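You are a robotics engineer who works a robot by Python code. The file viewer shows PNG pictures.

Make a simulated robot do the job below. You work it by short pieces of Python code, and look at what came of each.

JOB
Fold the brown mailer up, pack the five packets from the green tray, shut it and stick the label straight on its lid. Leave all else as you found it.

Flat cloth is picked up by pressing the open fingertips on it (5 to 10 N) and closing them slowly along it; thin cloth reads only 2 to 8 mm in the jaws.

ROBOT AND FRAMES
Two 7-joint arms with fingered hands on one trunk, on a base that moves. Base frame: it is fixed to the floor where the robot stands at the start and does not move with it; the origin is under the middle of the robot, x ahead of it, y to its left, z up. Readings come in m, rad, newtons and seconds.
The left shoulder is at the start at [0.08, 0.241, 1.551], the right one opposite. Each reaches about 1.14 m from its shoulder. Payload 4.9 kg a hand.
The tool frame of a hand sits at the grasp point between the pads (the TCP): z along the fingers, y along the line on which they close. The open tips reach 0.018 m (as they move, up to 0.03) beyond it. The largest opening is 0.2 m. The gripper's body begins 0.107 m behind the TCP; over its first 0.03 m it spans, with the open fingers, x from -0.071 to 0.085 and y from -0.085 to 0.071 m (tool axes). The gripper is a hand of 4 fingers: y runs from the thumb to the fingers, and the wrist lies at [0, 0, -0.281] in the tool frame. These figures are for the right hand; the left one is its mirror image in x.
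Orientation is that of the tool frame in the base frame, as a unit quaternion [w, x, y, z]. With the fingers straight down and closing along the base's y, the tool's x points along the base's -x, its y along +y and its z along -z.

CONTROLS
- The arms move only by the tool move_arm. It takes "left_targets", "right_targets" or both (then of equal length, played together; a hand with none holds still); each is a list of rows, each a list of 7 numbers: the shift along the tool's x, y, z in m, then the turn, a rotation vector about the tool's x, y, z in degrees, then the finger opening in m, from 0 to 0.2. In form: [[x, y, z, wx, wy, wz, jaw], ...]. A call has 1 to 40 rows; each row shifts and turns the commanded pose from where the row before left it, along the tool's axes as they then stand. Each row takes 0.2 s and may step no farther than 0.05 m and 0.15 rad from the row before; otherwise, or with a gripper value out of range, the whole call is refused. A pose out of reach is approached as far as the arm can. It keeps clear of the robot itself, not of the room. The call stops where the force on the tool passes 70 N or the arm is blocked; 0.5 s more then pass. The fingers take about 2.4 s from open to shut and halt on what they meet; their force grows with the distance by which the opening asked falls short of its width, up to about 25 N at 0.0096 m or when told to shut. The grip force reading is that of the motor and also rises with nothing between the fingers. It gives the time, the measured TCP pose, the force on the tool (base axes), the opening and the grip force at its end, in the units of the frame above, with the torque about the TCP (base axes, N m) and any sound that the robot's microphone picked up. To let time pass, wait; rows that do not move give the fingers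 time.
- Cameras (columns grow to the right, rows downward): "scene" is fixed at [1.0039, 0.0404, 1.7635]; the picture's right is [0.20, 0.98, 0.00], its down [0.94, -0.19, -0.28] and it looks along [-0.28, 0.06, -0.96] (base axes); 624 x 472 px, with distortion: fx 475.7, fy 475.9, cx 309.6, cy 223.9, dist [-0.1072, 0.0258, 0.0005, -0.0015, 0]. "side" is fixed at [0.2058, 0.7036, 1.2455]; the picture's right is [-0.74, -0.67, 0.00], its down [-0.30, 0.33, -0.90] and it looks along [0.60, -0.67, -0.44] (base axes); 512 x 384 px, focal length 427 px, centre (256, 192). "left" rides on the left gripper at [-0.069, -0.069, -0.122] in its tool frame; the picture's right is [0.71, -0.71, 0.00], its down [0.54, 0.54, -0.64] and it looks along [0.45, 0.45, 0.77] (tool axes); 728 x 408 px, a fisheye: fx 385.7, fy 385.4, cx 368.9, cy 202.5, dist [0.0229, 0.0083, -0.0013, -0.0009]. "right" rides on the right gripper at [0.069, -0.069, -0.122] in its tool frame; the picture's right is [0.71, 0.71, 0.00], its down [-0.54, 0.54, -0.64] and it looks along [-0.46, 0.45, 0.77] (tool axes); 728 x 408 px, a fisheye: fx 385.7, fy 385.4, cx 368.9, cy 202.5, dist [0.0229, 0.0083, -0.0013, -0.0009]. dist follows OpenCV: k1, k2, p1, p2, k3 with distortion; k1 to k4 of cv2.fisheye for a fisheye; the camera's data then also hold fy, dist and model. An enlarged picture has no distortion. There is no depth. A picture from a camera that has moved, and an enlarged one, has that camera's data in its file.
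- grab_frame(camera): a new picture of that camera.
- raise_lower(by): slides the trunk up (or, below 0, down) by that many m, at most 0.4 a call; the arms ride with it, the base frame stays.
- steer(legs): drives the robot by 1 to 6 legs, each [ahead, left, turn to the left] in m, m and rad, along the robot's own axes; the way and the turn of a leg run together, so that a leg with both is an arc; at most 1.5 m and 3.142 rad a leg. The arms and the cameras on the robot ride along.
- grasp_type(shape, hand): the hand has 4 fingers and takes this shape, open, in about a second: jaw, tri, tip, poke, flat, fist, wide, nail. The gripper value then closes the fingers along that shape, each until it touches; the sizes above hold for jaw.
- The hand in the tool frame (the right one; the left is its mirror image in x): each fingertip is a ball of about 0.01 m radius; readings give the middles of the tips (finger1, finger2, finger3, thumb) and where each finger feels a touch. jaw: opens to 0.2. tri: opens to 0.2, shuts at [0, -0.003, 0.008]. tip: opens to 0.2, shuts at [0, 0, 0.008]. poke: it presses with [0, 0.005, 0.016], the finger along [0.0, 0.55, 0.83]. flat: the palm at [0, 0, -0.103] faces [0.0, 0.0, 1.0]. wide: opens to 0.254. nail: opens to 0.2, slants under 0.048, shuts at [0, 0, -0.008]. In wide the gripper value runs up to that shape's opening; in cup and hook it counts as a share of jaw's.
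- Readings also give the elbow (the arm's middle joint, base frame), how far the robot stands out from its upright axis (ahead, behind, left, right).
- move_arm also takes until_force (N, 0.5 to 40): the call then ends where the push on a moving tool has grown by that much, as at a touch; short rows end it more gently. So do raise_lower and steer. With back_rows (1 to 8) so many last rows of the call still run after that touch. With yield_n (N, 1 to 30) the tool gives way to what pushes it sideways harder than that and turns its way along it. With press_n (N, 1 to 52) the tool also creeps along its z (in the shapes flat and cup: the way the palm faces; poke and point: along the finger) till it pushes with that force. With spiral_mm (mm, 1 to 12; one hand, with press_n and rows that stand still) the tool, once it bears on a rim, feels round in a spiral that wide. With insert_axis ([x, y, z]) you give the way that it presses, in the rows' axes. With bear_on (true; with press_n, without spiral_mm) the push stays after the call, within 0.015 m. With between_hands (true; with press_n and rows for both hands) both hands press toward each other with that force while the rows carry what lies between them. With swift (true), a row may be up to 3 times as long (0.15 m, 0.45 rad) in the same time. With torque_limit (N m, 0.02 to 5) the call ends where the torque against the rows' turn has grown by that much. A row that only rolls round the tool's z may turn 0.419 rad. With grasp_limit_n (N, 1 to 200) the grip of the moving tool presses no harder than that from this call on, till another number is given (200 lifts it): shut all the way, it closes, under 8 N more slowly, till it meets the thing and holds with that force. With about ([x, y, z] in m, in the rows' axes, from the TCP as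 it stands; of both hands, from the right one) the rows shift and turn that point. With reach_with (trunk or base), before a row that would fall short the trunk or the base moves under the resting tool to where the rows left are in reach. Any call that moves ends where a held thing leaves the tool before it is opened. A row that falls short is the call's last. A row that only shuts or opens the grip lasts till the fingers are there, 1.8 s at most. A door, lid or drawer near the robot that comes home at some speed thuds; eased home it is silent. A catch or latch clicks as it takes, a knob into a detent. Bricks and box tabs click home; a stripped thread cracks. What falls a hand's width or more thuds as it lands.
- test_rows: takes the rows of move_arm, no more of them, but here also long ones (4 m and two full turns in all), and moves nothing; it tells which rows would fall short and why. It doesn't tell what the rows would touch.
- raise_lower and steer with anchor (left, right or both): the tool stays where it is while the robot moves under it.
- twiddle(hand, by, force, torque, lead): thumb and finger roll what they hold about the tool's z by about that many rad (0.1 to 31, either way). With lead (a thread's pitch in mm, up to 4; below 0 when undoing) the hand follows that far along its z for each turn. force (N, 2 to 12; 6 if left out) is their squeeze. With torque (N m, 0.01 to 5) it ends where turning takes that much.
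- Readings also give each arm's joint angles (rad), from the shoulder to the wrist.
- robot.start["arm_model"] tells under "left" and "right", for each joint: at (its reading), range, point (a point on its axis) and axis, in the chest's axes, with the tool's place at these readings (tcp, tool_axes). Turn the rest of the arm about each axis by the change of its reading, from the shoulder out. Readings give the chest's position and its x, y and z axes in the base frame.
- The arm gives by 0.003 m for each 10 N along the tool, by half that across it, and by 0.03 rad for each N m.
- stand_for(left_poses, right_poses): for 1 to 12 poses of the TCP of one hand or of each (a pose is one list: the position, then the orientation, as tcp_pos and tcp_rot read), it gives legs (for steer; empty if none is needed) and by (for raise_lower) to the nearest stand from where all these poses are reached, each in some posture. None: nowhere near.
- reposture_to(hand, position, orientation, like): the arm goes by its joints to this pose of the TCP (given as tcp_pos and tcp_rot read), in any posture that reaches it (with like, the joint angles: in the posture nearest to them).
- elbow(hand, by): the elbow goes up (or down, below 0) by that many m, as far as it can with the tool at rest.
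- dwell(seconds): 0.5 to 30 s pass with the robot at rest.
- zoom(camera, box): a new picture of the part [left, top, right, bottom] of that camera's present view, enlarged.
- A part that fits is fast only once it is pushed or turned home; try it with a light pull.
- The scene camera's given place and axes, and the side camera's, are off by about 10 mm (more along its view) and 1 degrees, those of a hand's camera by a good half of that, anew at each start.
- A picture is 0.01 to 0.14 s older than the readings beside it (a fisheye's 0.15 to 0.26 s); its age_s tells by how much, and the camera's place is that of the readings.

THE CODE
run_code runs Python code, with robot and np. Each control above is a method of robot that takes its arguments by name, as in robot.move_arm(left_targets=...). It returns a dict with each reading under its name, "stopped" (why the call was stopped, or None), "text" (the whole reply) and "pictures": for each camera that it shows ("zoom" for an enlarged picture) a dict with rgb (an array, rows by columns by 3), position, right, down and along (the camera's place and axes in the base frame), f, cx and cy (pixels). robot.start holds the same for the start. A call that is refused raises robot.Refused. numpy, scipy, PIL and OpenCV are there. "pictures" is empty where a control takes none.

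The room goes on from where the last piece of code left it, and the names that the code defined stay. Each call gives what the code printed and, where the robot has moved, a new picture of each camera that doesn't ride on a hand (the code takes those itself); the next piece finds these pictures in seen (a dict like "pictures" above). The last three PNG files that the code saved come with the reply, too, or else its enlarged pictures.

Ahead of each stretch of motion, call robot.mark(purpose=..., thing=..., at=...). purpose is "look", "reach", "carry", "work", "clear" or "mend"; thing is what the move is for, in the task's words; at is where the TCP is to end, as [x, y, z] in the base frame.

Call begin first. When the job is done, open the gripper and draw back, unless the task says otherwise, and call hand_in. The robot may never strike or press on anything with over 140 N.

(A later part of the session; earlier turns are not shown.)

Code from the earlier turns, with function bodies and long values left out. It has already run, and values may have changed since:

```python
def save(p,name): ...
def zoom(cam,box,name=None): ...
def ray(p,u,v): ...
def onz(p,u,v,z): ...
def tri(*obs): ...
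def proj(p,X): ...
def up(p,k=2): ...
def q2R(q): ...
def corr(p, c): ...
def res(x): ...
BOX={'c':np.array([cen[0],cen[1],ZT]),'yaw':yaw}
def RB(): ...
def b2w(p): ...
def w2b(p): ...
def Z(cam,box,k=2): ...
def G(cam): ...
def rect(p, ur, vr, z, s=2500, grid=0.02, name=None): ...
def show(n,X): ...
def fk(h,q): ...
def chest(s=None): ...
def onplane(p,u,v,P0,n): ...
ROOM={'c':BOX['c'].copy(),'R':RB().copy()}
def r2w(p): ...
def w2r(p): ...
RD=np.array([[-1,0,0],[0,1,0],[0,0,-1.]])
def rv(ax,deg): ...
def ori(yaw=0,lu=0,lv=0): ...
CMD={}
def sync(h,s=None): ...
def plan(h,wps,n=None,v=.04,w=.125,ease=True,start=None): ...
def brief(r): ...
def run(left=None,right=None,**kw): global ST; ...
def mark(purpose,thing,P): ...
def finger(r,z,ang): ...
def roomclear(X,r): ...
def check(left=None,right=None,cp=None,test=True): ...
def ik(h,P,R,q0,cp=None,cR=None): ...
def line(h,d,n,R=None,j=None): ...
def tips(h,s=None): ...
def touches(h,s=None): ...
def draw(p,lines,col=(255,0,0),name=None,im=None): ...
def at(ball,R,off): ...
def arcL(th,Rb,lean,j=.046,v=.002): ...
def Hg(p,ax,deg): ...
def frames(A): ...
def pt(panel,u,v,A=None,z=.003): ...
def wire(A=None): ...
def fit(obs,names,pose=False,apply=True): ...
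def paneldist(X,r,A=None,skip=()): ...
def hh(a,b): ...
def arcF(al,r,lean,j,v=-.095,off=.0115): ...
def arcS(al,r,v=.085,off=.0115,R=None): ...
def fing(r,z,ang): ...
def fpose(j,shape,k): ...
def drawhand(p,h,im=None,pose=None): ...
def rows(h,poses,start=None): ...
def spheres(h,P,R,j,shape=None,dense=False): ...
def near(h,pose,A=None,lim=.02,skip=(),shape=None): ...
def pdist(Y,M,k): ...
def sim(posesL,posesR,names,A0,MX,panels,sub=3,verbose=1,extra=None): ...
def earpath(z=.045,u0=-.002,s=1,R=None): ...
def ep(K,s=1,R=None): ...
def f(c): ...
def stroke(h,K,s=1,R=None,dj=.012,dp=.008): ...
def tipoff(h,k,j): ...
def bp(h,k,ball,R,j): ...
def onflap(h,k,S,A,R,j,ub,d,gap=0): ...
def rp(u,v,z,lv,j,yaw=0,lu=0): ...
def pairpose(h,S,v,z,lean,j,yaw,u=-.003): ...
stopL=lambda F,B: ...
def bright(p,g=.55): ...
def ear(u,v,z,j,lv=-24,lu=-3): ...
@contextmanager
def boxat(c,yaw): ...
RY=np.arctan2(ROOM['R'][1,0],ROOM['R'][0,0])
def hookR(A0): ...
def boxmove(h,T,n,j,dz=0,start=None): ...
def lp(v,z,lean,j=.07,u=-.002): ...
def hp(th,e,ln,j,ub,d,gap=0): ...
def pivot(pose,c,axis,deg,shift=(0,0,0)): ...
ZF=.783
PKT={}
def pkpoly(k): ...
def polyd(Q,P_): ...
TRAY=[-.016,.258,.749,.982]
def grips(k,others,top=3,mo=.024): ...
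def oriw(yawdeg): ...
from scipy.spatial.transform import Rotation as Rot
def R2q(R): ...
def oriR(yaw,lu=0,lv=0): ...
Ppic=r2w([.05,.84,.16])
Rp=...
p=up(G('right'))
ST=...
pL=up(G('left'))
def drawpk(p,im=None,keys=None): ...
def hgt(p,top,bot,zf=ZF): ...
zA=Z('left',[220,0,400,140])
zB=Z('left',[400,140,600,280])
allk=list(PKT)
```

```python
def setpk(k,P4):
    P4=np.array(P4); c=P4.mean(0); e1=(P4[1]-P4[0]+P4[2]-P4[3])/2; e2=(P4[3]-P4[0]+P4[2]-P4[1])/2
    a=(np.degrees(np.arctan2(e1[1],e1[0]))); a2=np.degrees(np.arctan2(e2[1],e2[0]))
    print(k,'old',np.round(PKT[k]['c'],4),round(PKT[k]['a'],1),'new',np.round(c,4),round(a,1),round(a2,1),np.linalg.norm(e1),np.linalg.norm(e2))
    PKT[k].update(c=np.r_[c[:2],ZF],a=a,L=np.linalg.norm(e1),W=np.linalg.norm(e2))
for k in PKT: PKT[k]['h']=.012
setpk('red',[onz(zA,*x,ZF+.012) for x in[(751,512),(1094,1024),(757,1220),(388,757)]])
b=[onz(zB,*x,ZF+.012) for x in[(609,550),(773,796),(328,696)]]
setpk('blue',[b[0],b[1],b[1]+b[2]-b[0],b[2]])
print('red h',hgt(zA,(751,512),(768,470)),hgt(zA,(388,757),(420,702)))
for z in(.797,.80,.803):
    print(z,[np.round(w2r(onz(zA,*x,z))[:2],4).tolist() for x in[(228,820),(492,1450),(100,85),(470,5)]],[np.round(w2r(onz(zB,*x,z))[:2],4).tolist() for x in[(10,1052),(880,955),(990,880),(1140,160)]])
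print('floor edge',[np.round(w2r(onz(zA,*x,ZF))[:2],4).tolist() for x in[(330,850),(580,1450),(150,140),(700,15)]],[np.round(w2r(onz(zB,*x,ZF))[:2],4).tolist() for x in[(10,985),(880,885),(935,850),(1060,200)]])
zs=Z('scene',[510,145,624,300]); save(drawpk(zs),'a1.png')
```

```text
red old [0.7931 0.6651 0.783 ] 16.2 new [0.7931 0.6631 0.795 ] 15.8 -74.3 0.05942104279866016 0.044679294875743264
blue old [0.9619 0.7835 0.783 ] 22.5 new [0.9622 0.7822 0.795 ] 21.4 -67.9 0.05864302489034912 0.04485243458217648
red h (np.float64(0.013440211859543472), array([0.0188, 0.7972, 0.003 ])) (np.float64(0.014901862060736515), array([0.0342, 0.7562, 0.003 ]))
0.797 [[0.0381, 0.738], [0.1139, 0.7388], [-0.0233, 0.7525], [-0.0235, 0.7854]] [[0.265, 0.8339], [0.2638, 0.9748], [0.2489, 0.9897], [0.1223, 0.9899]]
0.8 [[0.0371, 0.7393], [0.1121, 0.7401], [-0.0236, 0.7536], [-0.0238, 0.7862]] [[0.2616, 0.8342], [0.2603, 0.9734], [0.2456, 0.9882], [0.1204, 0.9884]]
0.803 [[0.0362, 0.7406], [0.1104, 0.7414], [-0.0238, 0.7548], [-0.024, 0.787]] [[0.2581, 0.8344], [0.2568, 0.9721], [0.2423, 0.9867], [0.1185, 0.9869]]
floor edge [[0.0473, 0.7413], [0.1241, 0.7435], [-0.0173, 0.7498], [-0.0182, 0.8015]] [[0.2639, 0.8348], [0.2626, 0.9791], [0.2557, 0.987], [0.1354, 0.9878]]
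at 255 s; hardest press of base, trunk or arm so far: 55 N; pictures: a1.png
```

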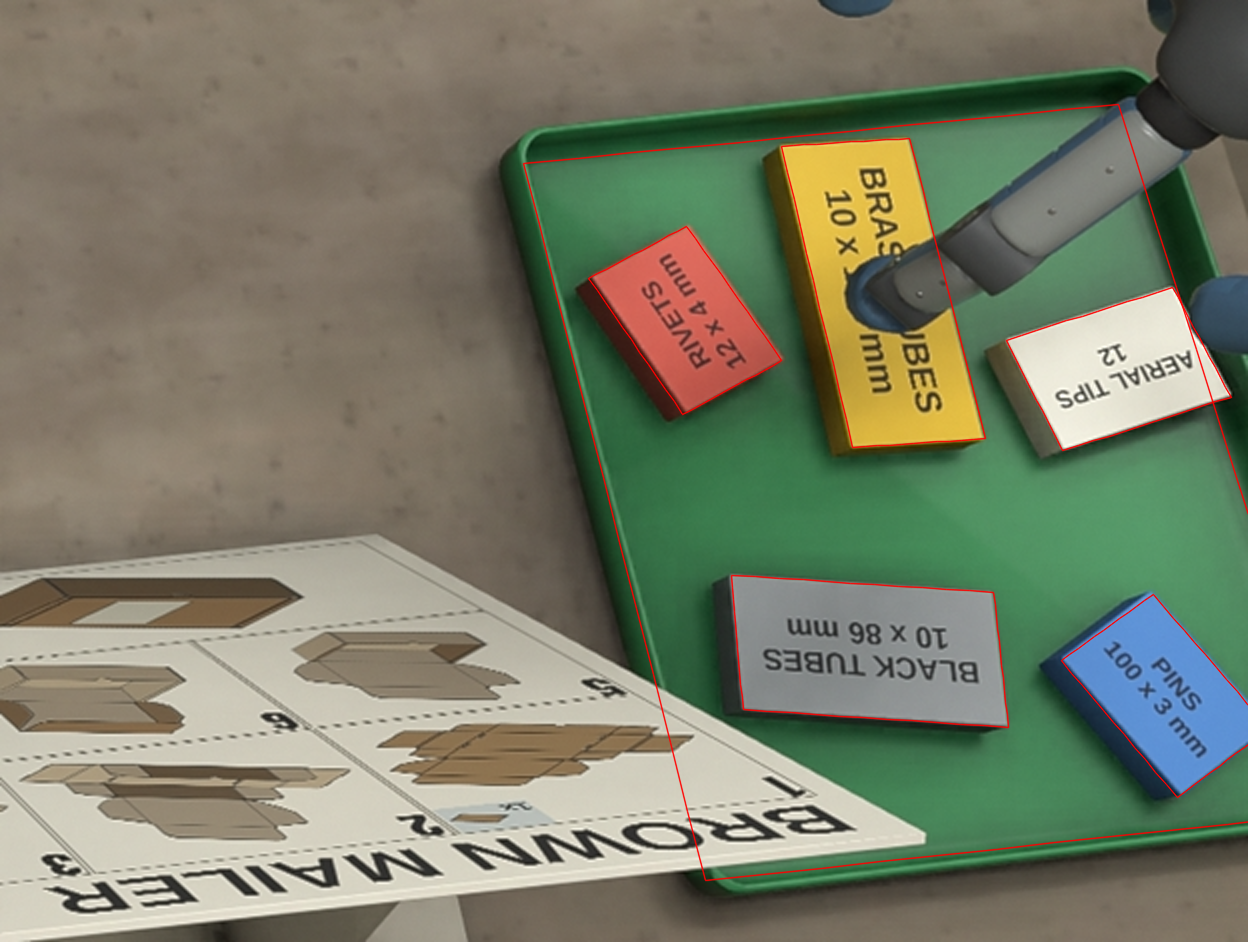

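```python
TRAY[:]=[-.020,.262,.742,.987]
def gpose(k,dy,ox,oy,j,z,near_yaw=-135):
    p=PKT[k]; a=np.radians(p['a']); e1=np.array([np.cos(a),np.sin(a),0]); e2=np.array([-e1[1],e1[0],0])
    y=p['a']-np.degrees(RY)+dy; y=y+90*np.round((near_yaw-y)/90)
    P=p['c']+ox*e1+oy*e2; return (np.r_[P[:2],z],oriR(y),j),y
ZT=ZF+.0185
g,y=gpose('grey',45,0,0,.108,ZT); print(y)
up_=lambda g,dz,j=None:(g[0]+[0,0,dz],g[1],g[2] if j is None else j)
Lp=plan('left',[(g[0]+r2w([-.02,0,0])-r2w([0,0,0])+[0,0,.06],g[1],g[2]),up_(g,.015)])
for p in Lp: print(np.round(w2r(p[0]),3),round(p[2],3))
check(Lp,None,test=False)
mark('reach','grey packet',g[0])
r=run(Lp)
r=run(line('left',[0,0,-.020],5),until_force=2.5)
print('ball z over ZF',np.array(r['left_tcp_pos'])[2]-.008-ZF)
pL=up(G('left')); save(drawpk(pL),'a1.png')
```

```text
-144.98683976167374
[0.071 0.834 0.152] 0.127
[0.102 0.829 0.137] 0.122
[0.136 0.824 0.113] 0.115
[0.163 0.822 0.084] 0.109
[0.177 0.821 0.058] 0.108
[0.185 0.822 0.036] 0.108
rows 6 {('left', 'table'): (0.017, 5), 'hands': (0.433, 1)}
  q end {'left': array([ 0.19,  0.49, -0.03,  1.04,  0.01, -1.53, -1.23]), 'right': array([ 0.82, -0.07,  0.05,  2.06,  0.13, -1.85, -1.77])}
t 256.8 stopped None
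left box [0.2257 0.6915 0.0374] err [ 0.0012 -0.0002  0.0009] 0.2deg F [-0.5 -0.7 -0.7] w 0.108 gf 0.0 elbow(room) [-0.22  0.74  0.37]
right box [-0.0186 -0.2503  0.1529] err [ 0.0002  0.     -0.0004] 0.0deg F [ 0.4 -0.2  0.3] w 0.1001 gf 0.1 elbow(room) [-0.4   0.14  0.3 ]
  > left joints allow a turn about the tool's z of: [2.094, -4.363]
  > hardest press of base, trunk or arm so far: 55 N
  > stops so far: 1
t 258.4 stopped stopped in row 5 (left hand): the force on the tool changed by as much as was asked; the commanded pose now lies on the row's line, as far along as the tool got
left box [0.2254 0.6917 0.0233] err [0. 0. 0.] 0.0deg F [-0.1  0.7  1.5] w 0.1092 gf 0.0 elbow(room) [-0.22  0.74  0.38]
right box [-0.0185 -0.2516  0.1524] err [ 0.0002 -0.0013 -0.0009] 0.1deg F [-0.1 -0.5  0. ] w 0.1001 gf 0.1 elbow(room) [-0.4   0.14  0.3 ]
  > left_touch: [-, -, [0.0637, -0.0014, 0.0193], -]
  > left joints allow a turn about the tool's z of: [2.094, -4.363]
  > hardest press of base, trunk or arm so far: 55 N
  > stops so far: 1
  > stopped in row 5 (left hand): the force on the tool changed by as much as was asked; the commanded pose now lies on the row's line, as far along as the tool got
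ball z over ZF 0.012299999999999978
at 258 s; hardest press of base, trunk or arm so far: 55 N; pictures: scene, side, a1.png
```

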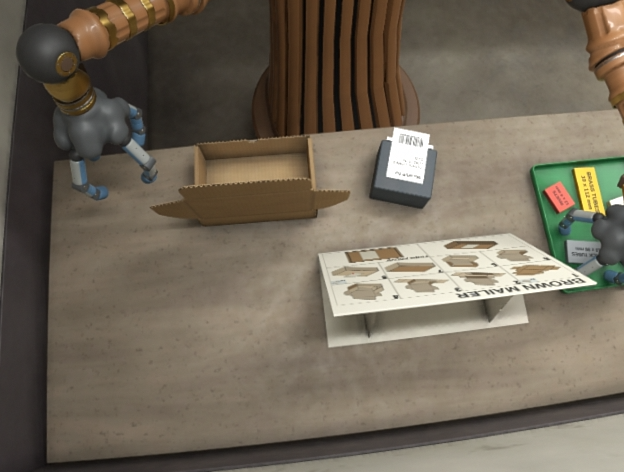

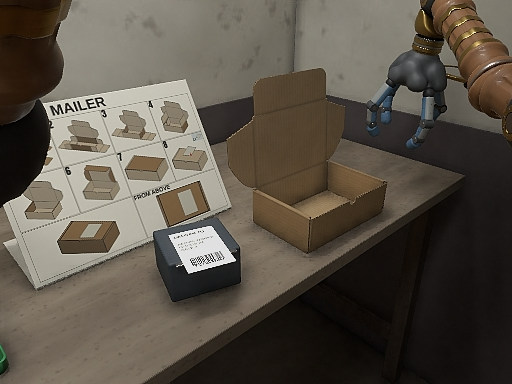

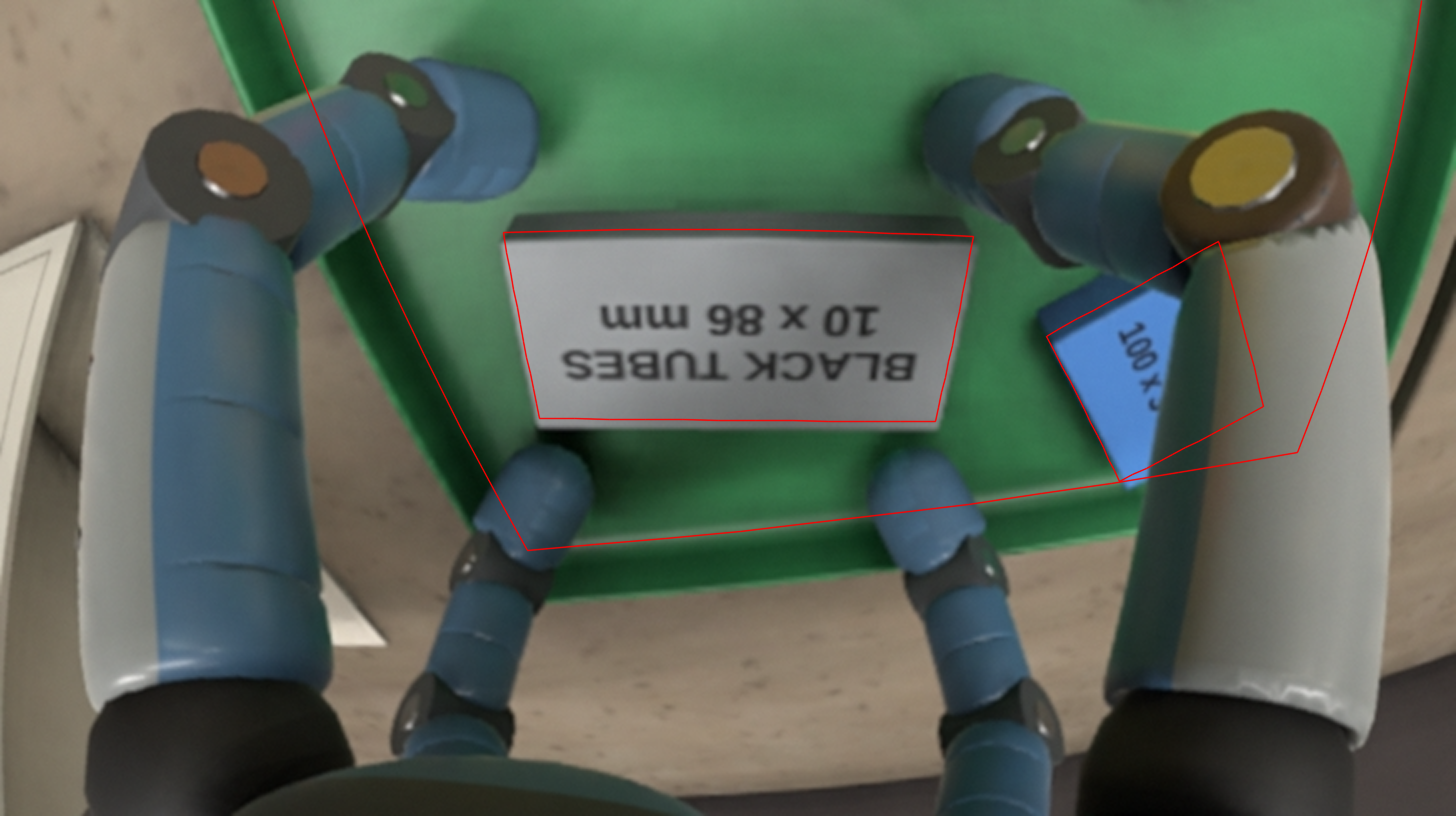

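```python
r=run(line('left',[0,0,0],1,j=.04),grasp_limit_n=8,press_n=2)
print(r['left_fingertips'])
pL=up(G('left')); save(pL,'a1.png')
```

```text
t 259.9 stopped None
left box [0.2251 0.6916 0.0229] err [0. 0. 0.] 0.0deg F [ 0.3  0.2 -0.9] w 0.0728 gf 8.0 elbow(room) [-0.22  0.74  0.38]
right box [-0.0188 -0.2517  0.1525] err [-0.0001 -0.0014 -0.0008] 0.0deg F [ 0.2 -0.8 -0.7] w 0.1001 gf 0.0 elbow(room) [-0.4   0.14  0.3 ]
  > left_touch: [[-0.039, 0.0038, 0.0068], [-0.0045, 0.0393, 0.008], [0.0407, -0.0045, 0.0093], [0.0044, -0.0397, 0.0065]]
  > left joints allow a turn about the tool's z of: [2.094, -4.363]
  > hardest press of base, trunk or arm so far: 55 N
  > stops so far: 1
[[-0.0442, -0.0005, 0.0074], [0.0011, 0.0452, 0.008], [0.045, 0.0018, 0.0082], [-0.0001, -0.0448, 0.0066]]
at 260 s; hardest press of base, trunk or arm so far: 55 N; pictures: scene, side, a1.png
```

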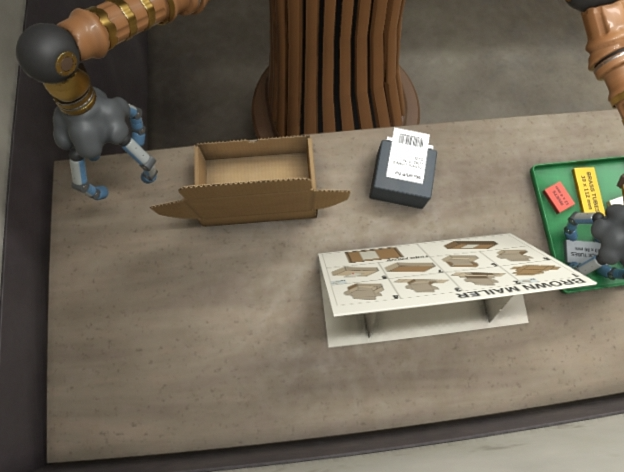

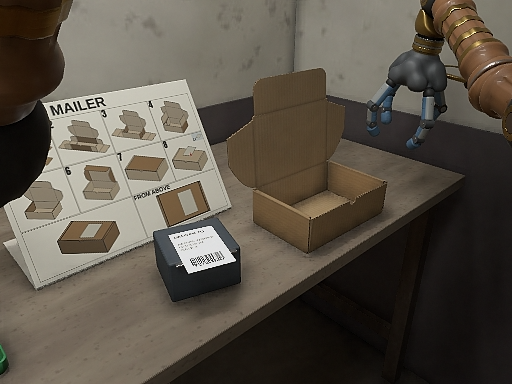

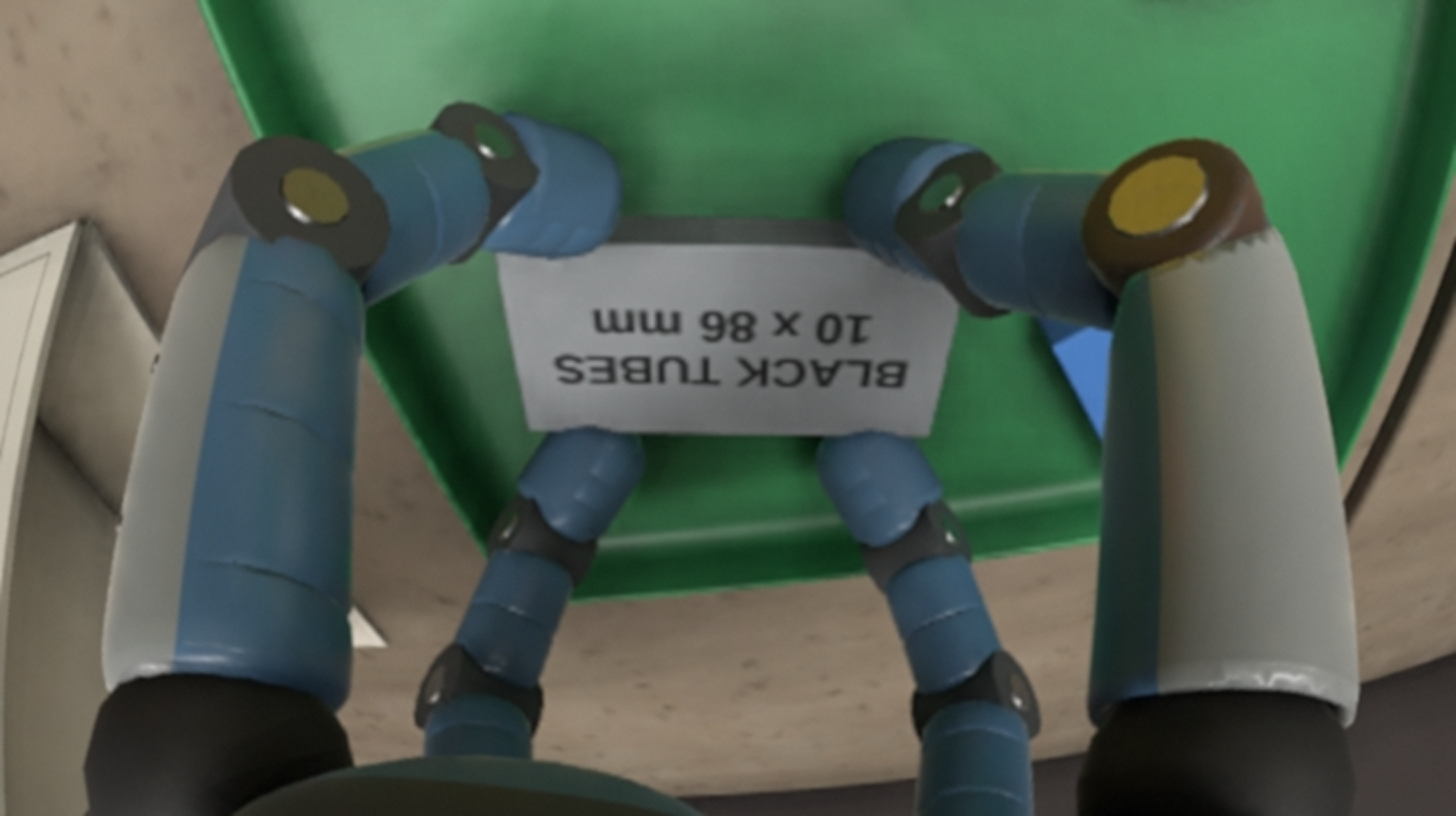

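```python
mark('carry','grey packet',b2w([0,.046,.023]))
P0,R0,j0=CMD['left']
r=run([(P0+[0,0,z],R0,j0) for z in(.006,.016,.03)])
pL=up(G('left')); save(pL,'a1.png')
s1=Z('scene',[140,110,360,276]); save(s1,'a2.png')
s2=Z('side',[200,60,460,255]); save(s2,'a3.png')
```

```text
t 261.1 stopped None
left box [0.2238 0.6925 0.0524] err [-0.0012  0.001  -0.0005] 0.1deg F [-0.4 -0.6 -1.1] w 0.0729 gf 7.6 elbow(room) [-0.23  0.74  0.37]
right box [-0.0188 -0.2517  0.1524] err [-0.0001 -0.0014 -0.0009] 0.0deg F [-0.   0.5  0. ] w 0.1001 gf 0.0 elbow(room) [-0.4   0.14  0.3 ]
  > left_touch: [[-0.0387, 0.0036, 0.0079], [-0.0031, 0.0383, 0.008], [0.0405, -0.0038, 0.008], [0.005, -0.0389, 0.0066]]
  > left joints allow a turn about the tool's z of: [2.094, -4.363]
  > hardest press of base, trunk or arm so far: 55 N
  > stops so far: 1
at 261 s; hardest press of base, trunk or arm so far: 55 N; pictures: scene, side, a1.png, a2.png, a3.png
```

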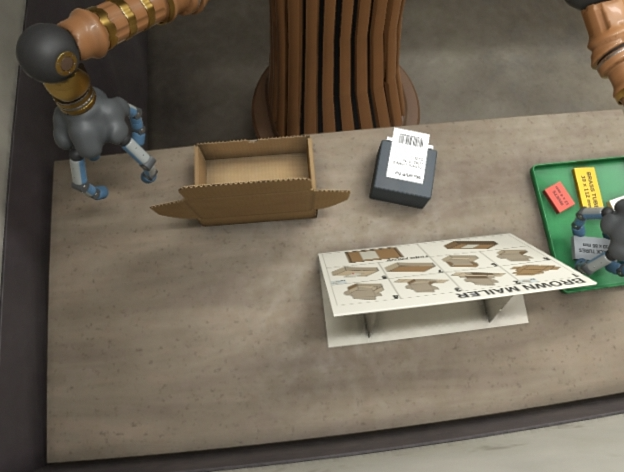

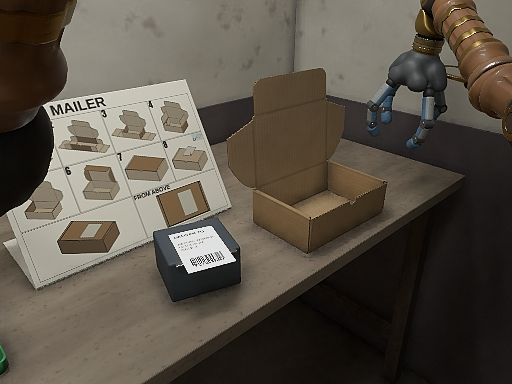

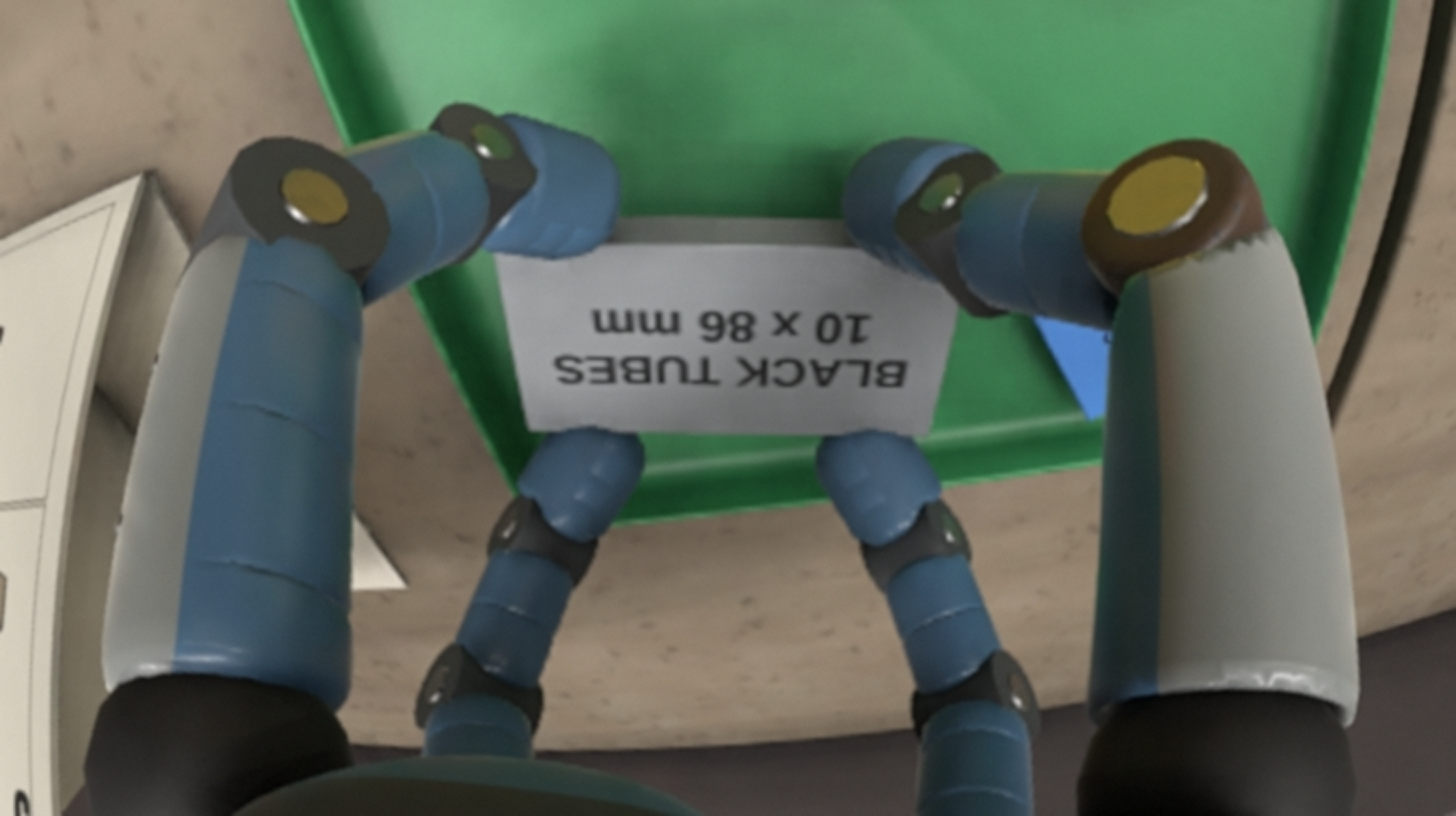

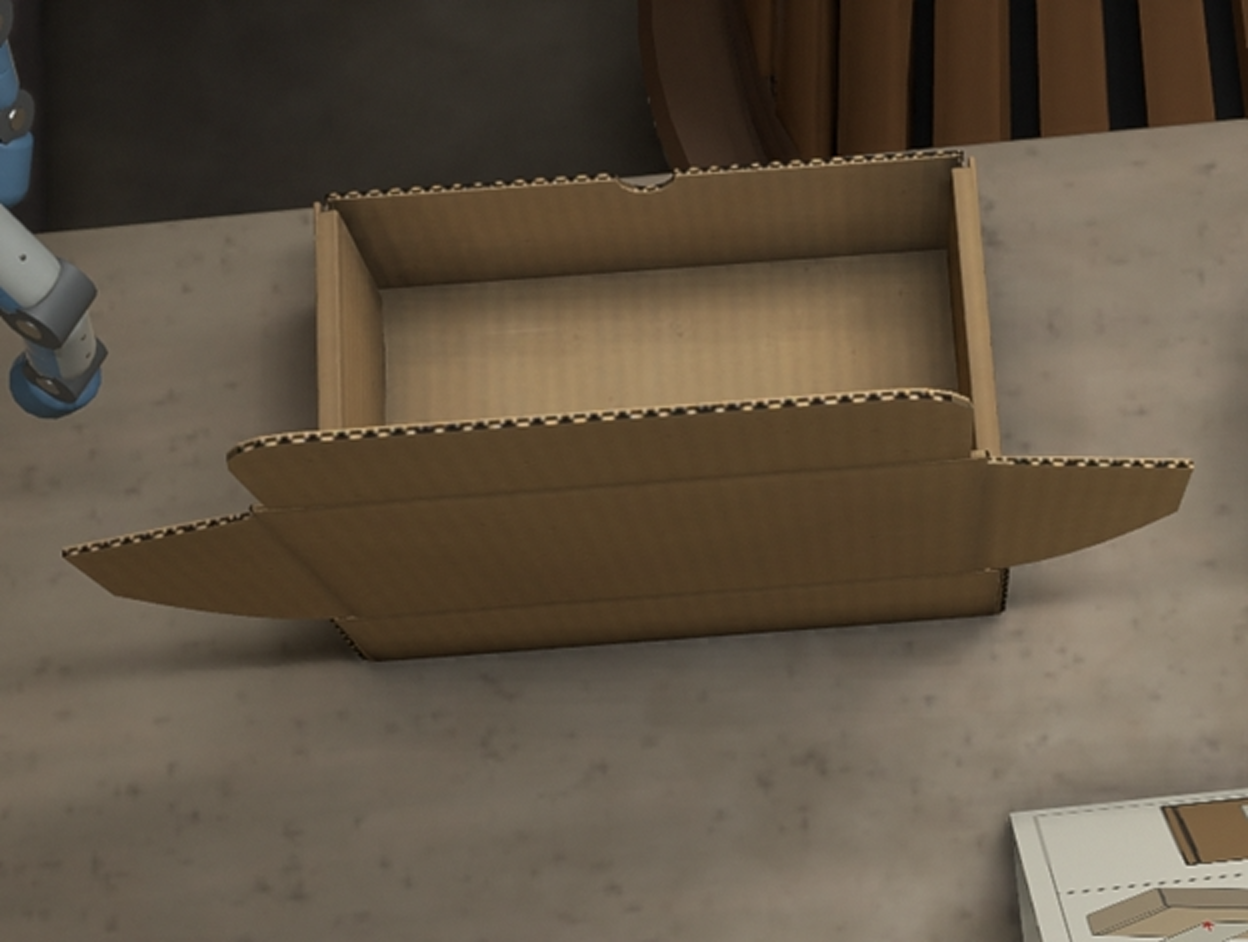

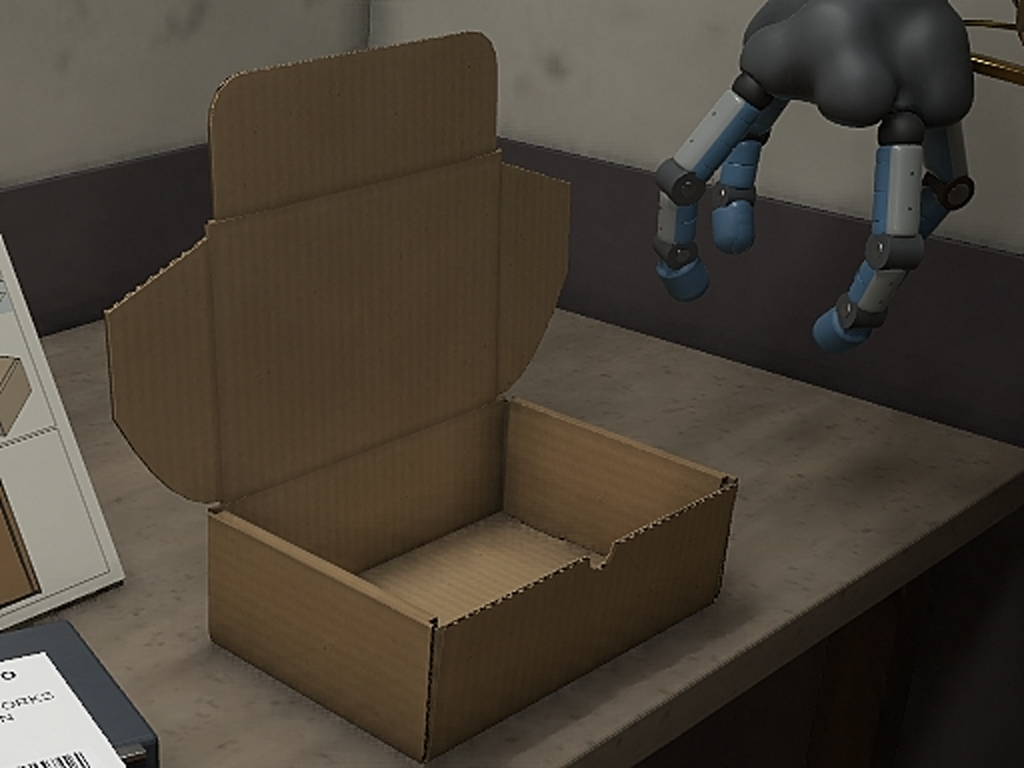

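```python
obs=[(s1,'front',-.151,-.118,329,197),(s1,'front',-.151,.118,962,155),(s1,'dR',.271,-.176,63,552),(s1,'dL',.271,.176,1192,465),(s1,'lid',.301,-.11,252,510),(s1,'lid',.301,.11,987,456),(s1,'base',.078,-.122,368,659),(s1,'base',.078,.122,1003,612),
(s2,'dL',.271,.176,106,311),(s2,'dR',.271,-.176,571,183),(s2,'lid',.301,.11,208,222),(s2,'lid',.301,-.11,501,151),(s2,'front',-.151,-.118,737,480),(s2,'front',-.151,.118,440,627),(s2,'base',-.0775,.1225,425,762),(s2,'base',.0775,.1225,210,638)]
fit(obs,['back','lid','front'],pose=True)
print(w2r(BOX['c']),np.degrees(BOX['yaw']-RY))
for v in(.04,.046,.05):
  for j in(.072,.09):
    print(v,j,near('left',(b2w([0,v,.023]),ori(-225),j),lim=.012))
```

```text
{'back': np.float64(82.9), 'lid': np.float64(3.4), 'front': np.float64(87.1)} pose [ 1.2 -0.5 -1.5] res [-2.  3.  2. -1. -4. -1.  2.  1. -3.  0. -2. -1. -1.  1.  4. -1. -2.  1.  0. -0. -1.  1. -0. -1. -1.  4.  2.  2. -1.  4. -2.  2.]
[-0.0388  0.1296  0.    ] -1.5130362584926926
0.04 0.072 {'base': (0.001, 'f1tip'), 'front': (0.008, 'f1pip'), 'eBL': (0.007, 'thpip'), 'eFL': (0.007, 'f1pip'), 'sL': (0.01, 'thpip'), 'mL': (0.003, 'f1pip'), 'iL': (0.003, 'thpip')}
0.04 0.09 {'base': (0.001, 'f1tip'), 'back': (0.01, 'f3pip'), 'front': (0.005, 'f1pip'), 'lid': (0.01, 'f3pip'), 'eBL': (0.003, 'thpip'), 'eFL': (0.003, 'f1pip'), 'sL': (0.006, 'f1pip'), 'mL': (-0.001, 'f1pip'), 'iL': (-0.001, 'f1pip')}
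0.046 0.072 {'base': (0.001, 'f1tip'), 'front': (0.008, 'f1pip'), 'eBL': (0.001, 'thpip'), 'eFL': (0.001, 'f1pip'), 'sL': (0.004, 'f1pip'), 'mL': (-0.003, 'f1pip'), 'iL': (-0.003, 'f1pip')}
0.046 0.09 {'base': (0.001, 'f1tip'), 'back': (0.01, 'thpip'), 'front': (0.005, 'f2pip'), 'lid': (0.01, 'thpip'), 'dL': (0.011, 'thpip'), 'eBL': (-0.003, 'thpip'), 'eFL': (-0.003, 'f1pip'), 'sL': (0.0, 'f1pip'), 'mL': (-0.007, 'f1pip'), 'iL': (-0.007, 'f1pip')}
0.05 0.072 {'base': (0.001, 'f1tip'), 'front': (0.008, 'f1pip'), 'eBL': (-0.003, 'thpip'), 'eFL': (-0.003, 'f1pip'), 'sL': (-0.0, 'f1pip'), 'mL': (-0.007, 'f1pip'), 'iL': (-0.007, 'f1pip')}
0.05 0.09 {'base': (0.001, 'f1tip'), 'back': (0.01, 'f3pip'), 'front': (0.005, 'f1pip'), 'lid': (0.01, 'f3pip'), 'dL': (0.011, 'thpip'), 'eBL': (-0.007, 'thpip'), 'eFL': (-0.007, 'f1pip'), 'sL': (-0.004, 'f1pip'), 'mL': (-0.011, 'f1pip'), 'iL': (-0.011, 'f1pip')}
at 261 s; hardest press of base, trunk or arm so far: 55 N; pictures: none, as the robot has not moved
```

```python
def carry_in(v,ztouch,yaw,j,u=.001,via=None):
    P0,R0,_=CMD['left']; p0=w2r(P0); y0=np.degrees(Rot.from_matrix(ROOM['R'].T@R0@RD.T).as_rotvec()[2]); y0=y0+360*np.round((-135-y0)/360)
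    yb=yaw+np.degrees(BOX['yaw']-RY); Y=lambda t:oriR(y0+(yb-y0)*t)
    W=[(r2w([p0[0]*.55,min(p0[1]-.04,.76),.11]),Y(.25),j),(r2w([-.045,.58,.145]),Y(.7),j),(r2w([-.055,.38,.15]),Y(1),j),(b2w([u-.005,v+.045,.14]),ori(yaw),j),(b2w([u,v,.105]),ori(yaw),j),(b2w([u,v,ztouch+.008]),ori(yaw),j)]
    return plan('left',W,v=.045)
Lp=carry_in(.038,.022,-225,.04)
for i,p in enumerate(Lp): print(i,np.round(w2r(p[0]),3),near('left',(p[0],p[1],.073),lim=.02))
check(Lp,None)
```

```text
0 [0.172 0.814 0.064] {}
1 [0.158 0.805 0.075] {}
2 [0.144 0.794 0.086] {}
3 [0.128 0.782 0.097] {}
4 [0.11  0.767 0.106] {}
5 [0.09  0.75  0.114] {}
6 [0.066 0.728 0.121] {}
7 [0.038 0.702 0.128] {}
8 [0.008 0.671 0.134] {}
9 [-0.019  0.637  0.14 ] {}
10 [-0.039  0.599  0.144] {}
11 [-0.048  0.56   0.146] {}
12 [-0.054  0.516  0.148] {}
13 [-0.057  0.468  0.149] {}
14 [-0.057  0.42   0.15 ] {}
15 [-0.055  0.375  0.15 ] {}
16 [-0.051  0.332  0.149] {}
17 [-0.048  0.292  0.148] {}
18 [-0.044  0.255  0.145] {}
19 [-0.042  0.224  0.141] {}
20 [-0.039  0.195  0.134] {}
21 [-0.037  0.171  0.115] {'lid': (0.019, 'thpip')}
22 [-0.037  0.168  0.096] {'lid': (0.017, 'thpip')}
23 [-0.037  0.168  0.075] {'lid': (0.016, 'thpip')}
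24 [-0.037  0.168  0.053] {'lid': (0.015, 'thpip'), 'dL': (0.019, 'thpip'), 'mL': (0.018, 'f1pip'), 'iL': (0.018, 'thpip')}
25 [-0.037  0.168  0.03 ] {'base': (0.008, 'f1tip'), 'back': (0.013, 'thpip'), 'front': (0.01, 'f2pip'), 'lid': (0.013, 'thpip'), 'dL': (0.018, 'thpip'), 'eBL': (0.009, 'thpip'), 'eFL': (0.009, 'f1pip'), 'sL': (0.012, 'thpip'), 'mL': (0.005, 'f1pip'), 'iL': (0.005, 'thpip')}
rows 26 {('left', 'table'): (0.011, 25), 'hands': (0.132, 22)}
  q end {'left': array([-0.95,  0.4 , -0.  ,  1.16,  0.  , -1.56, -1.53]), 'right': array([ 0.87, -0.07,  0.  ,  2.06,  0.13, -1.85, -1.78])}
  test: every row is in reach
left fingertips at the last pose, as now bent (base frame): [[0.615, 0.092, 0.803], [0.607, 0.028, 0.802], [0.669, 0.02, 0.802], [0.678, 0.084, 0.803]]
at 261 s; hardest press of base, trunk or arm so far: 55 N; pictures: scene, side
```

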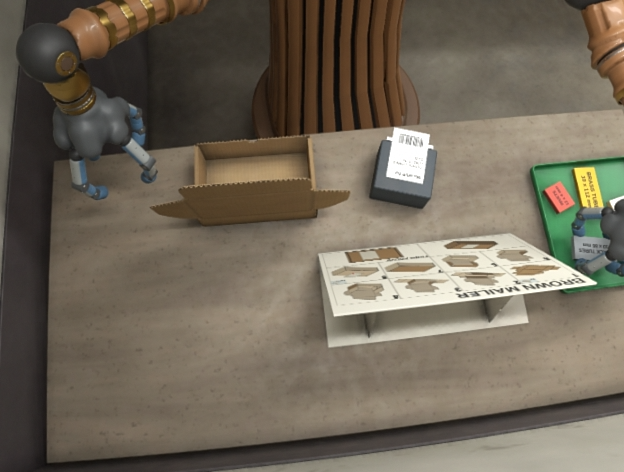

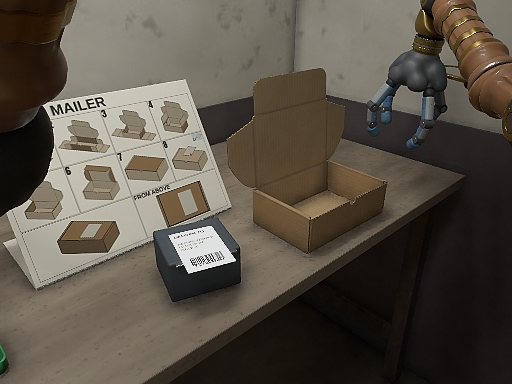

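```python
mark('carry','grey packet',b2w([.001,.038,.022]))
r=run(Lp)
if not r['stopped']:
    r=run(line('left',[0,0,-.0095],3),until_force=2)
pL=up(G('left')); draw(pL,wire(),name='a1.png')
rest=['red','yellow','white','blue']
for k,o in[('blue',['red','yellow','white']),('red',['yellow']),('red',[]),('yellow',['red','white']),('yellow',['white']),('white',['yellow']),('white',[])]:
    print(k,o,[tuple(map(lambda a:a if isinstance(a,list) else float(a),x)) for x in grips(k,o,top=2)])
```

```text
t 266.9 stopped None
left box [0.0035 0.0375 0.0296] err [ 0.0024 -0.0008 -0.0004] 0.3deg F [ 0.2 -0.3 -0.6] w 0.0724 gf 7.8 elbow(room) [-0.23  0.53  0.37]
right box [-0.0123 -0.2507  0.152 ] err [ 0.0011 -0.0004 -0.0013] 0.0deg F [ 0.1 -0.6  0. ] w 0.1001 gf 0.1 elbow(room) [-0.41  0.14  0.3 ]
  > left_touch: [[-0.0399, 0.0042, 0.0082], [-0.0038, 0.0387, 0.0077], [0.0405, -0.0041, 0.0083], [0.005, -0.0405, 0.0081]]
  > left joints allow a turn about the tool's z of: [2.094, -4.538]
  > hardest press of base, trunk or arm so far: 55 N
  > stops so far: 1
t 268.3 stopped stopped in row 3 (left hand): the force on the tool changed by as much as was asked; the commanded pose now lies on the row's line, as far along as the tool got
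left box [0.004  0.038  0.0219] err [0. 0. 0.] 0.0deg F [-0.8 -0.3 -0.6] w 0.0725 gf 8.6 elbow(room) [-0.24  0.53  0.37]
right box [-0.0121 -0.2509  0.1518] err [ 0.0012 -0.0006 -0.0015] 0.0deg F [0.6 0.5 0.4] w 0.1001 gf 0.1 elbow(room) [-0.41  0.14  0.3 ]
  > left_touch: [[-0.0401, 0.0031, 0.0076], [-0.0043, 0.0395, 0.0084], [0.0404, -0.0047, 0.0086], [0.0051, -0.04, 0.0083]]
  > left joints allow a turn about the tool's z of: [2.094, -4.538]
  > hardest press of base, trunk or arm so far: 55 N
  > stops so far: 1
  > stopped in row 3 (left hand): the force on the tool changed by as much as was asked; the commanded pose now lies on the row's line, as far along as the tool got
blue ['red', 'yellow', 'white'] [(0.0053, 15.0, 0.0, 0.004, 0.076, [0.041, 0.029, 0.041, 0.038]), (0.0051, 20.0, 0.0, 0.004, 0.078, [0.042, 0.03, 0.042, 0.039])]
red ['yellow'] [(0.0019, 20.0, 0.0, 0.004, 0.074, [0.042, 0.03, 0.042, 0.039]), (0.0013, 15.0, 0.0, 0.004, 0.068, [0.041, 0.029, 0.041, 0.038])]
red [] [(0.0021, 20.0, 0.0, 0.004, 0.074, [0.042, 0.03, 0.042, 0.039]), (0.0018, 25.0, 0.0, 0.004, 0.078, [0.044, 0.031, 0.044, 0.04])]
yellow ['red', 'white'] [(0.0071, 35.0, 0.02, 0.0, 0.132, [0.056, 0.042, 0.061, 0.042]), (0.008, 35.0, 0.024, -0.004, 0.12, [0.055, 0.047, 0.054, 0.037])]
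yellow ['white'] [(0.0071, 35.0, 0.02, 0.0, 0.132, [0.056, 0.042, 0.061, 0.042]), (0.008, 35.0, 0.024, -0.004, 0.12, [0.055, 0.047, 0.054, 0.037])]
white ['yellow'] [(0.0003, 35.0, 0.004, -0.004, 0.084, [0.049, 0.044, 0.049, 0.035]), (-0.0029, 45.0, 0.004, 0.0, 0.078, [0.046, 0.046, 0.046, 0.046])]
white [] [(0.0074, 40.0, 0.02, -0.004, 0.098, [0.032, 0.048, 0.044, 0.033]), (0.0059, 40.0, 0.016, -0.004, 0.094, [0.037, 0.048, 0.044, 0.036])]
at 268 s; hardest press of base, trunk or arm so far: 55 N; pictures: scene, side, a1.png
```

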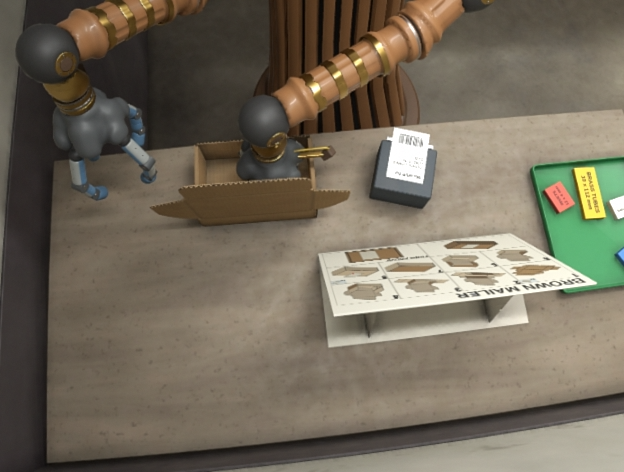

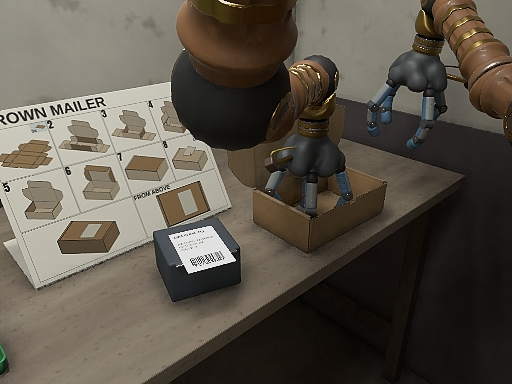

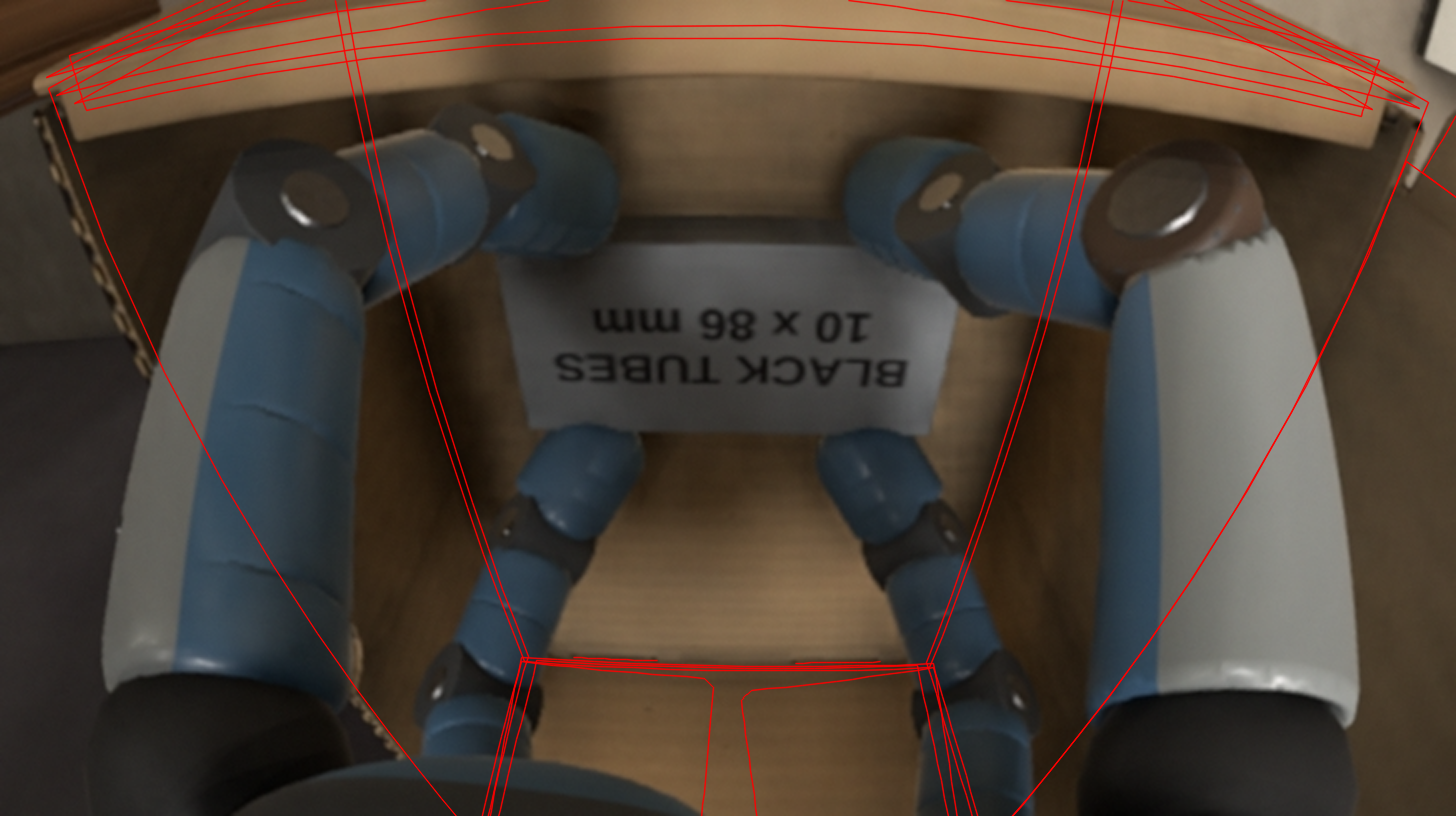

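```python
ZF=.784; ZT=.78+.0229
def yawof(R,nearto=-180):
    y=np.degrees(Rot.from_matrix(ROOM['R'].T@R@RD.T).as_euler('zyx')[0]); return y+360*np.round((nearto-y)/360)
def to_tray(g,yg,jrel,nopen=3):
    P0,R0,_=CMD['left']; b=w2b(P0); y0=yawof(R0); Y=lambda t:oriR(y0+(yg-y0)*t); gr=w2r(g[0])
    O=[(P0,R0,jrel)]*nopen
    W=[(b2w([0,b[1]*.92,b[2]+.025]),R0,jrel),(b2w([-.002,b[1]*.92+.005,.105]),R0,jrel),(b2w([-.012,max(b[1]+.07,.08),.135]),R0,jrel),(r2w([-.06,.36,.14]),Y(.15),g[2]),(r2w([-.045,.58,.135]),Y(.55),g[2]),(r2w([gr[0]*.6,(.68+gr[1])/2,.10]),Y(.88),g[2]),(g[0]+[0,0,.045],g[1],g[2]),(g[0]+[0,0,.017],g[1],g[2])]
    return O,plan('left',W,v=.045,w=.135,start=O[-1])
g,yg=gpose('blue',15,0,.004,.078,ZT); print(yg)
O,Lp=to_tray(g,yg,.084)
for i,p in enumerate(O[:1]+Lp): print(i,np.round(w2r(p[0]),3),round(yawof(p[1])),near('left',p,lim=.01))
check(O+Lp,None,test=False)
```

```text
-137.94313685037076
0 [-0.034  0.168  0.022] -226 {'base': (-0.0, 'thtip'), 'back': (0.007, 'f3pip'), 'lid': (0.007, 'f3pip'), 'eBL': (0.006, 'thpip'), 'eFL': (0.006, 'f1pip'), 'sL': (0.009, 'thpip'), 'mL': (0.002, 'thpip'), 'iL': (0.002, 'thpip')}
1 [-0.037  0.165  0.042] -226 {}
2 [-0.038  0.165  0.065] -226 {}
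3 [-0.039  0.167  0.09 ] -226 {}
4 [-0.04   0.171  0.108] -226 {}
5 [-0.043  0.192  0.123] -226 {}
6 [-0.047  0.226  0.133] -226 {}
7 [-0.05   0.258  0.137] -224 {}
8 [-0.053  0.294  0.139] -220 {}
9 [-0.057  0.333  0.14 ] -216 {}
10 [-0.061  0.375  0.14 ] -211 {}
11 [-0.062  0.42   0.14 ] -204 {}
12 [-0.06   0.468  0.139] -196 {}
13 [-0.056  0.517  0.137] -189 {}
14 [-0.048  0.563  0.136] -181 {}
15 [-0.038  0.604  0.134] -175 {}
16 [-0.016  0.643  0.13 ] -170 {}
17 [0.013 0.679 0.124] -165 {}
18 [0.045 0.713 0.118] -161 {}
19 [0.076 0.745 0.112] -156 {}
20 [0.103 0.775 0.106] -152 {}
21 [0.126 0.803 0.1  ] -149 {}
22 [0.148 0.834 0.095] -146 {}
23 [0.17  0.866 0.091] -144 {}
24 [0.188 0.893 0.086] -142 {}
25 [0.201 0.913 0.08 ] -141 {}
26 [0.208 0.924 0.073] -139 {}
27 [0.21  0.926 0.063] -138 {}
28 [0.21  0.926 0.04 ] -138 {}
rows 31 {('left', 'table'): (0.003, 2), ('left', 'printer'): (0.037, 16), 'hands': (0.131, 4)}
  q end {'left': array([ 0.31,  0.69,  0.01,  0.71, -0.  , -1.4 , -1.25]), 'right': array([ 0.87, -0.08,  0.  ,  2.06,  0.12, -1.86, -1.77])}
at 268 s; hardest press of base, trunk or arm so far: 55 N; pictures: none, as the robot has not moved
```

```python
def free(r,h='left'): return (h+'_touch') not in r['text']
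mark('clear','grey packet',CMD['left'][0])
r=run(O[:1])
if free(r) or r['left_grip_width']>.08:
    mark('reach','blue packet',g[0])
    r=run(Lp)
pL=up(G('left')); im=drawpk(pL,keys=['blue','white'])
def drawtips(p,g,im):
    for k in range(4):
        c=g[0]+g[1]@tipoff('left',k,g[2]); C=[w2b(c+.0113*np.array([np.cos(a),np.sin(a),0])) for a in np.linspace(0,2*np.pi,13)]
        im=draw(p,[C],col=(255,255,0),im=im)
    return im
save(drawtips(pL,g,im),'a1.png')
s1=Z('scene',[140,110,360,276]); save(s1,'a2.png')
```

```text
t 270.3 stopped None
left box [0.0024 0.0376 0.0222] err [-0.0016 -0.0002  0.0003] 0.1deg F [ 0.  -1.8  0.2] w 0.0838 gf 0.1 elbow(room) [-0.23  0.53  0.37]
right box [-0.0123 -0.2508  0.1519] err [ 0.0011 -0.0005 -0.0014] 0.0deg F [-0.8  0.7  0. ] w 0.1001 gf 0.1 elbow(room) [-0.41  0.14  0.3 ]
  > left_mean force: [0.04, -0.06, 0.32]
  > right_mean force: [-0.08, -0.05, 0.2]
  > left joints allow a turn about the tool's z of: [2.094, -4.538]
  > hardest press of base, trunk or arm so far: 55 N
  > stops so far: 1
t 277.1 stopped None
left box [0.2278 0.8026 0.0425] err [ 0.0006 -0.      0.0026] 0.2deg F [ 0.1 -0.8 -0.9] w 0.0769 gf 0.1 elbow(room) [-0.17  0.79  0.42]
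right box [-0.0124 -0.2502  0.1526] err [ 0.001   0.0001 -0.0007] 0.1deg F [-0.4  0.1  0.1] w 0.1001 gf 0.0 elbow(room) [-0.41  0.14  0.3 ]
  > left joints allow a turn about the tool's z of: [1.92, -4.363]
  > hardest press of base, trunk or arm so far: 55 N
  > stops so far: 1
at 277 s; hardest press of base, trunk or arm so far: 55 N; pictures: scene, side, a1.png, a2.png
```

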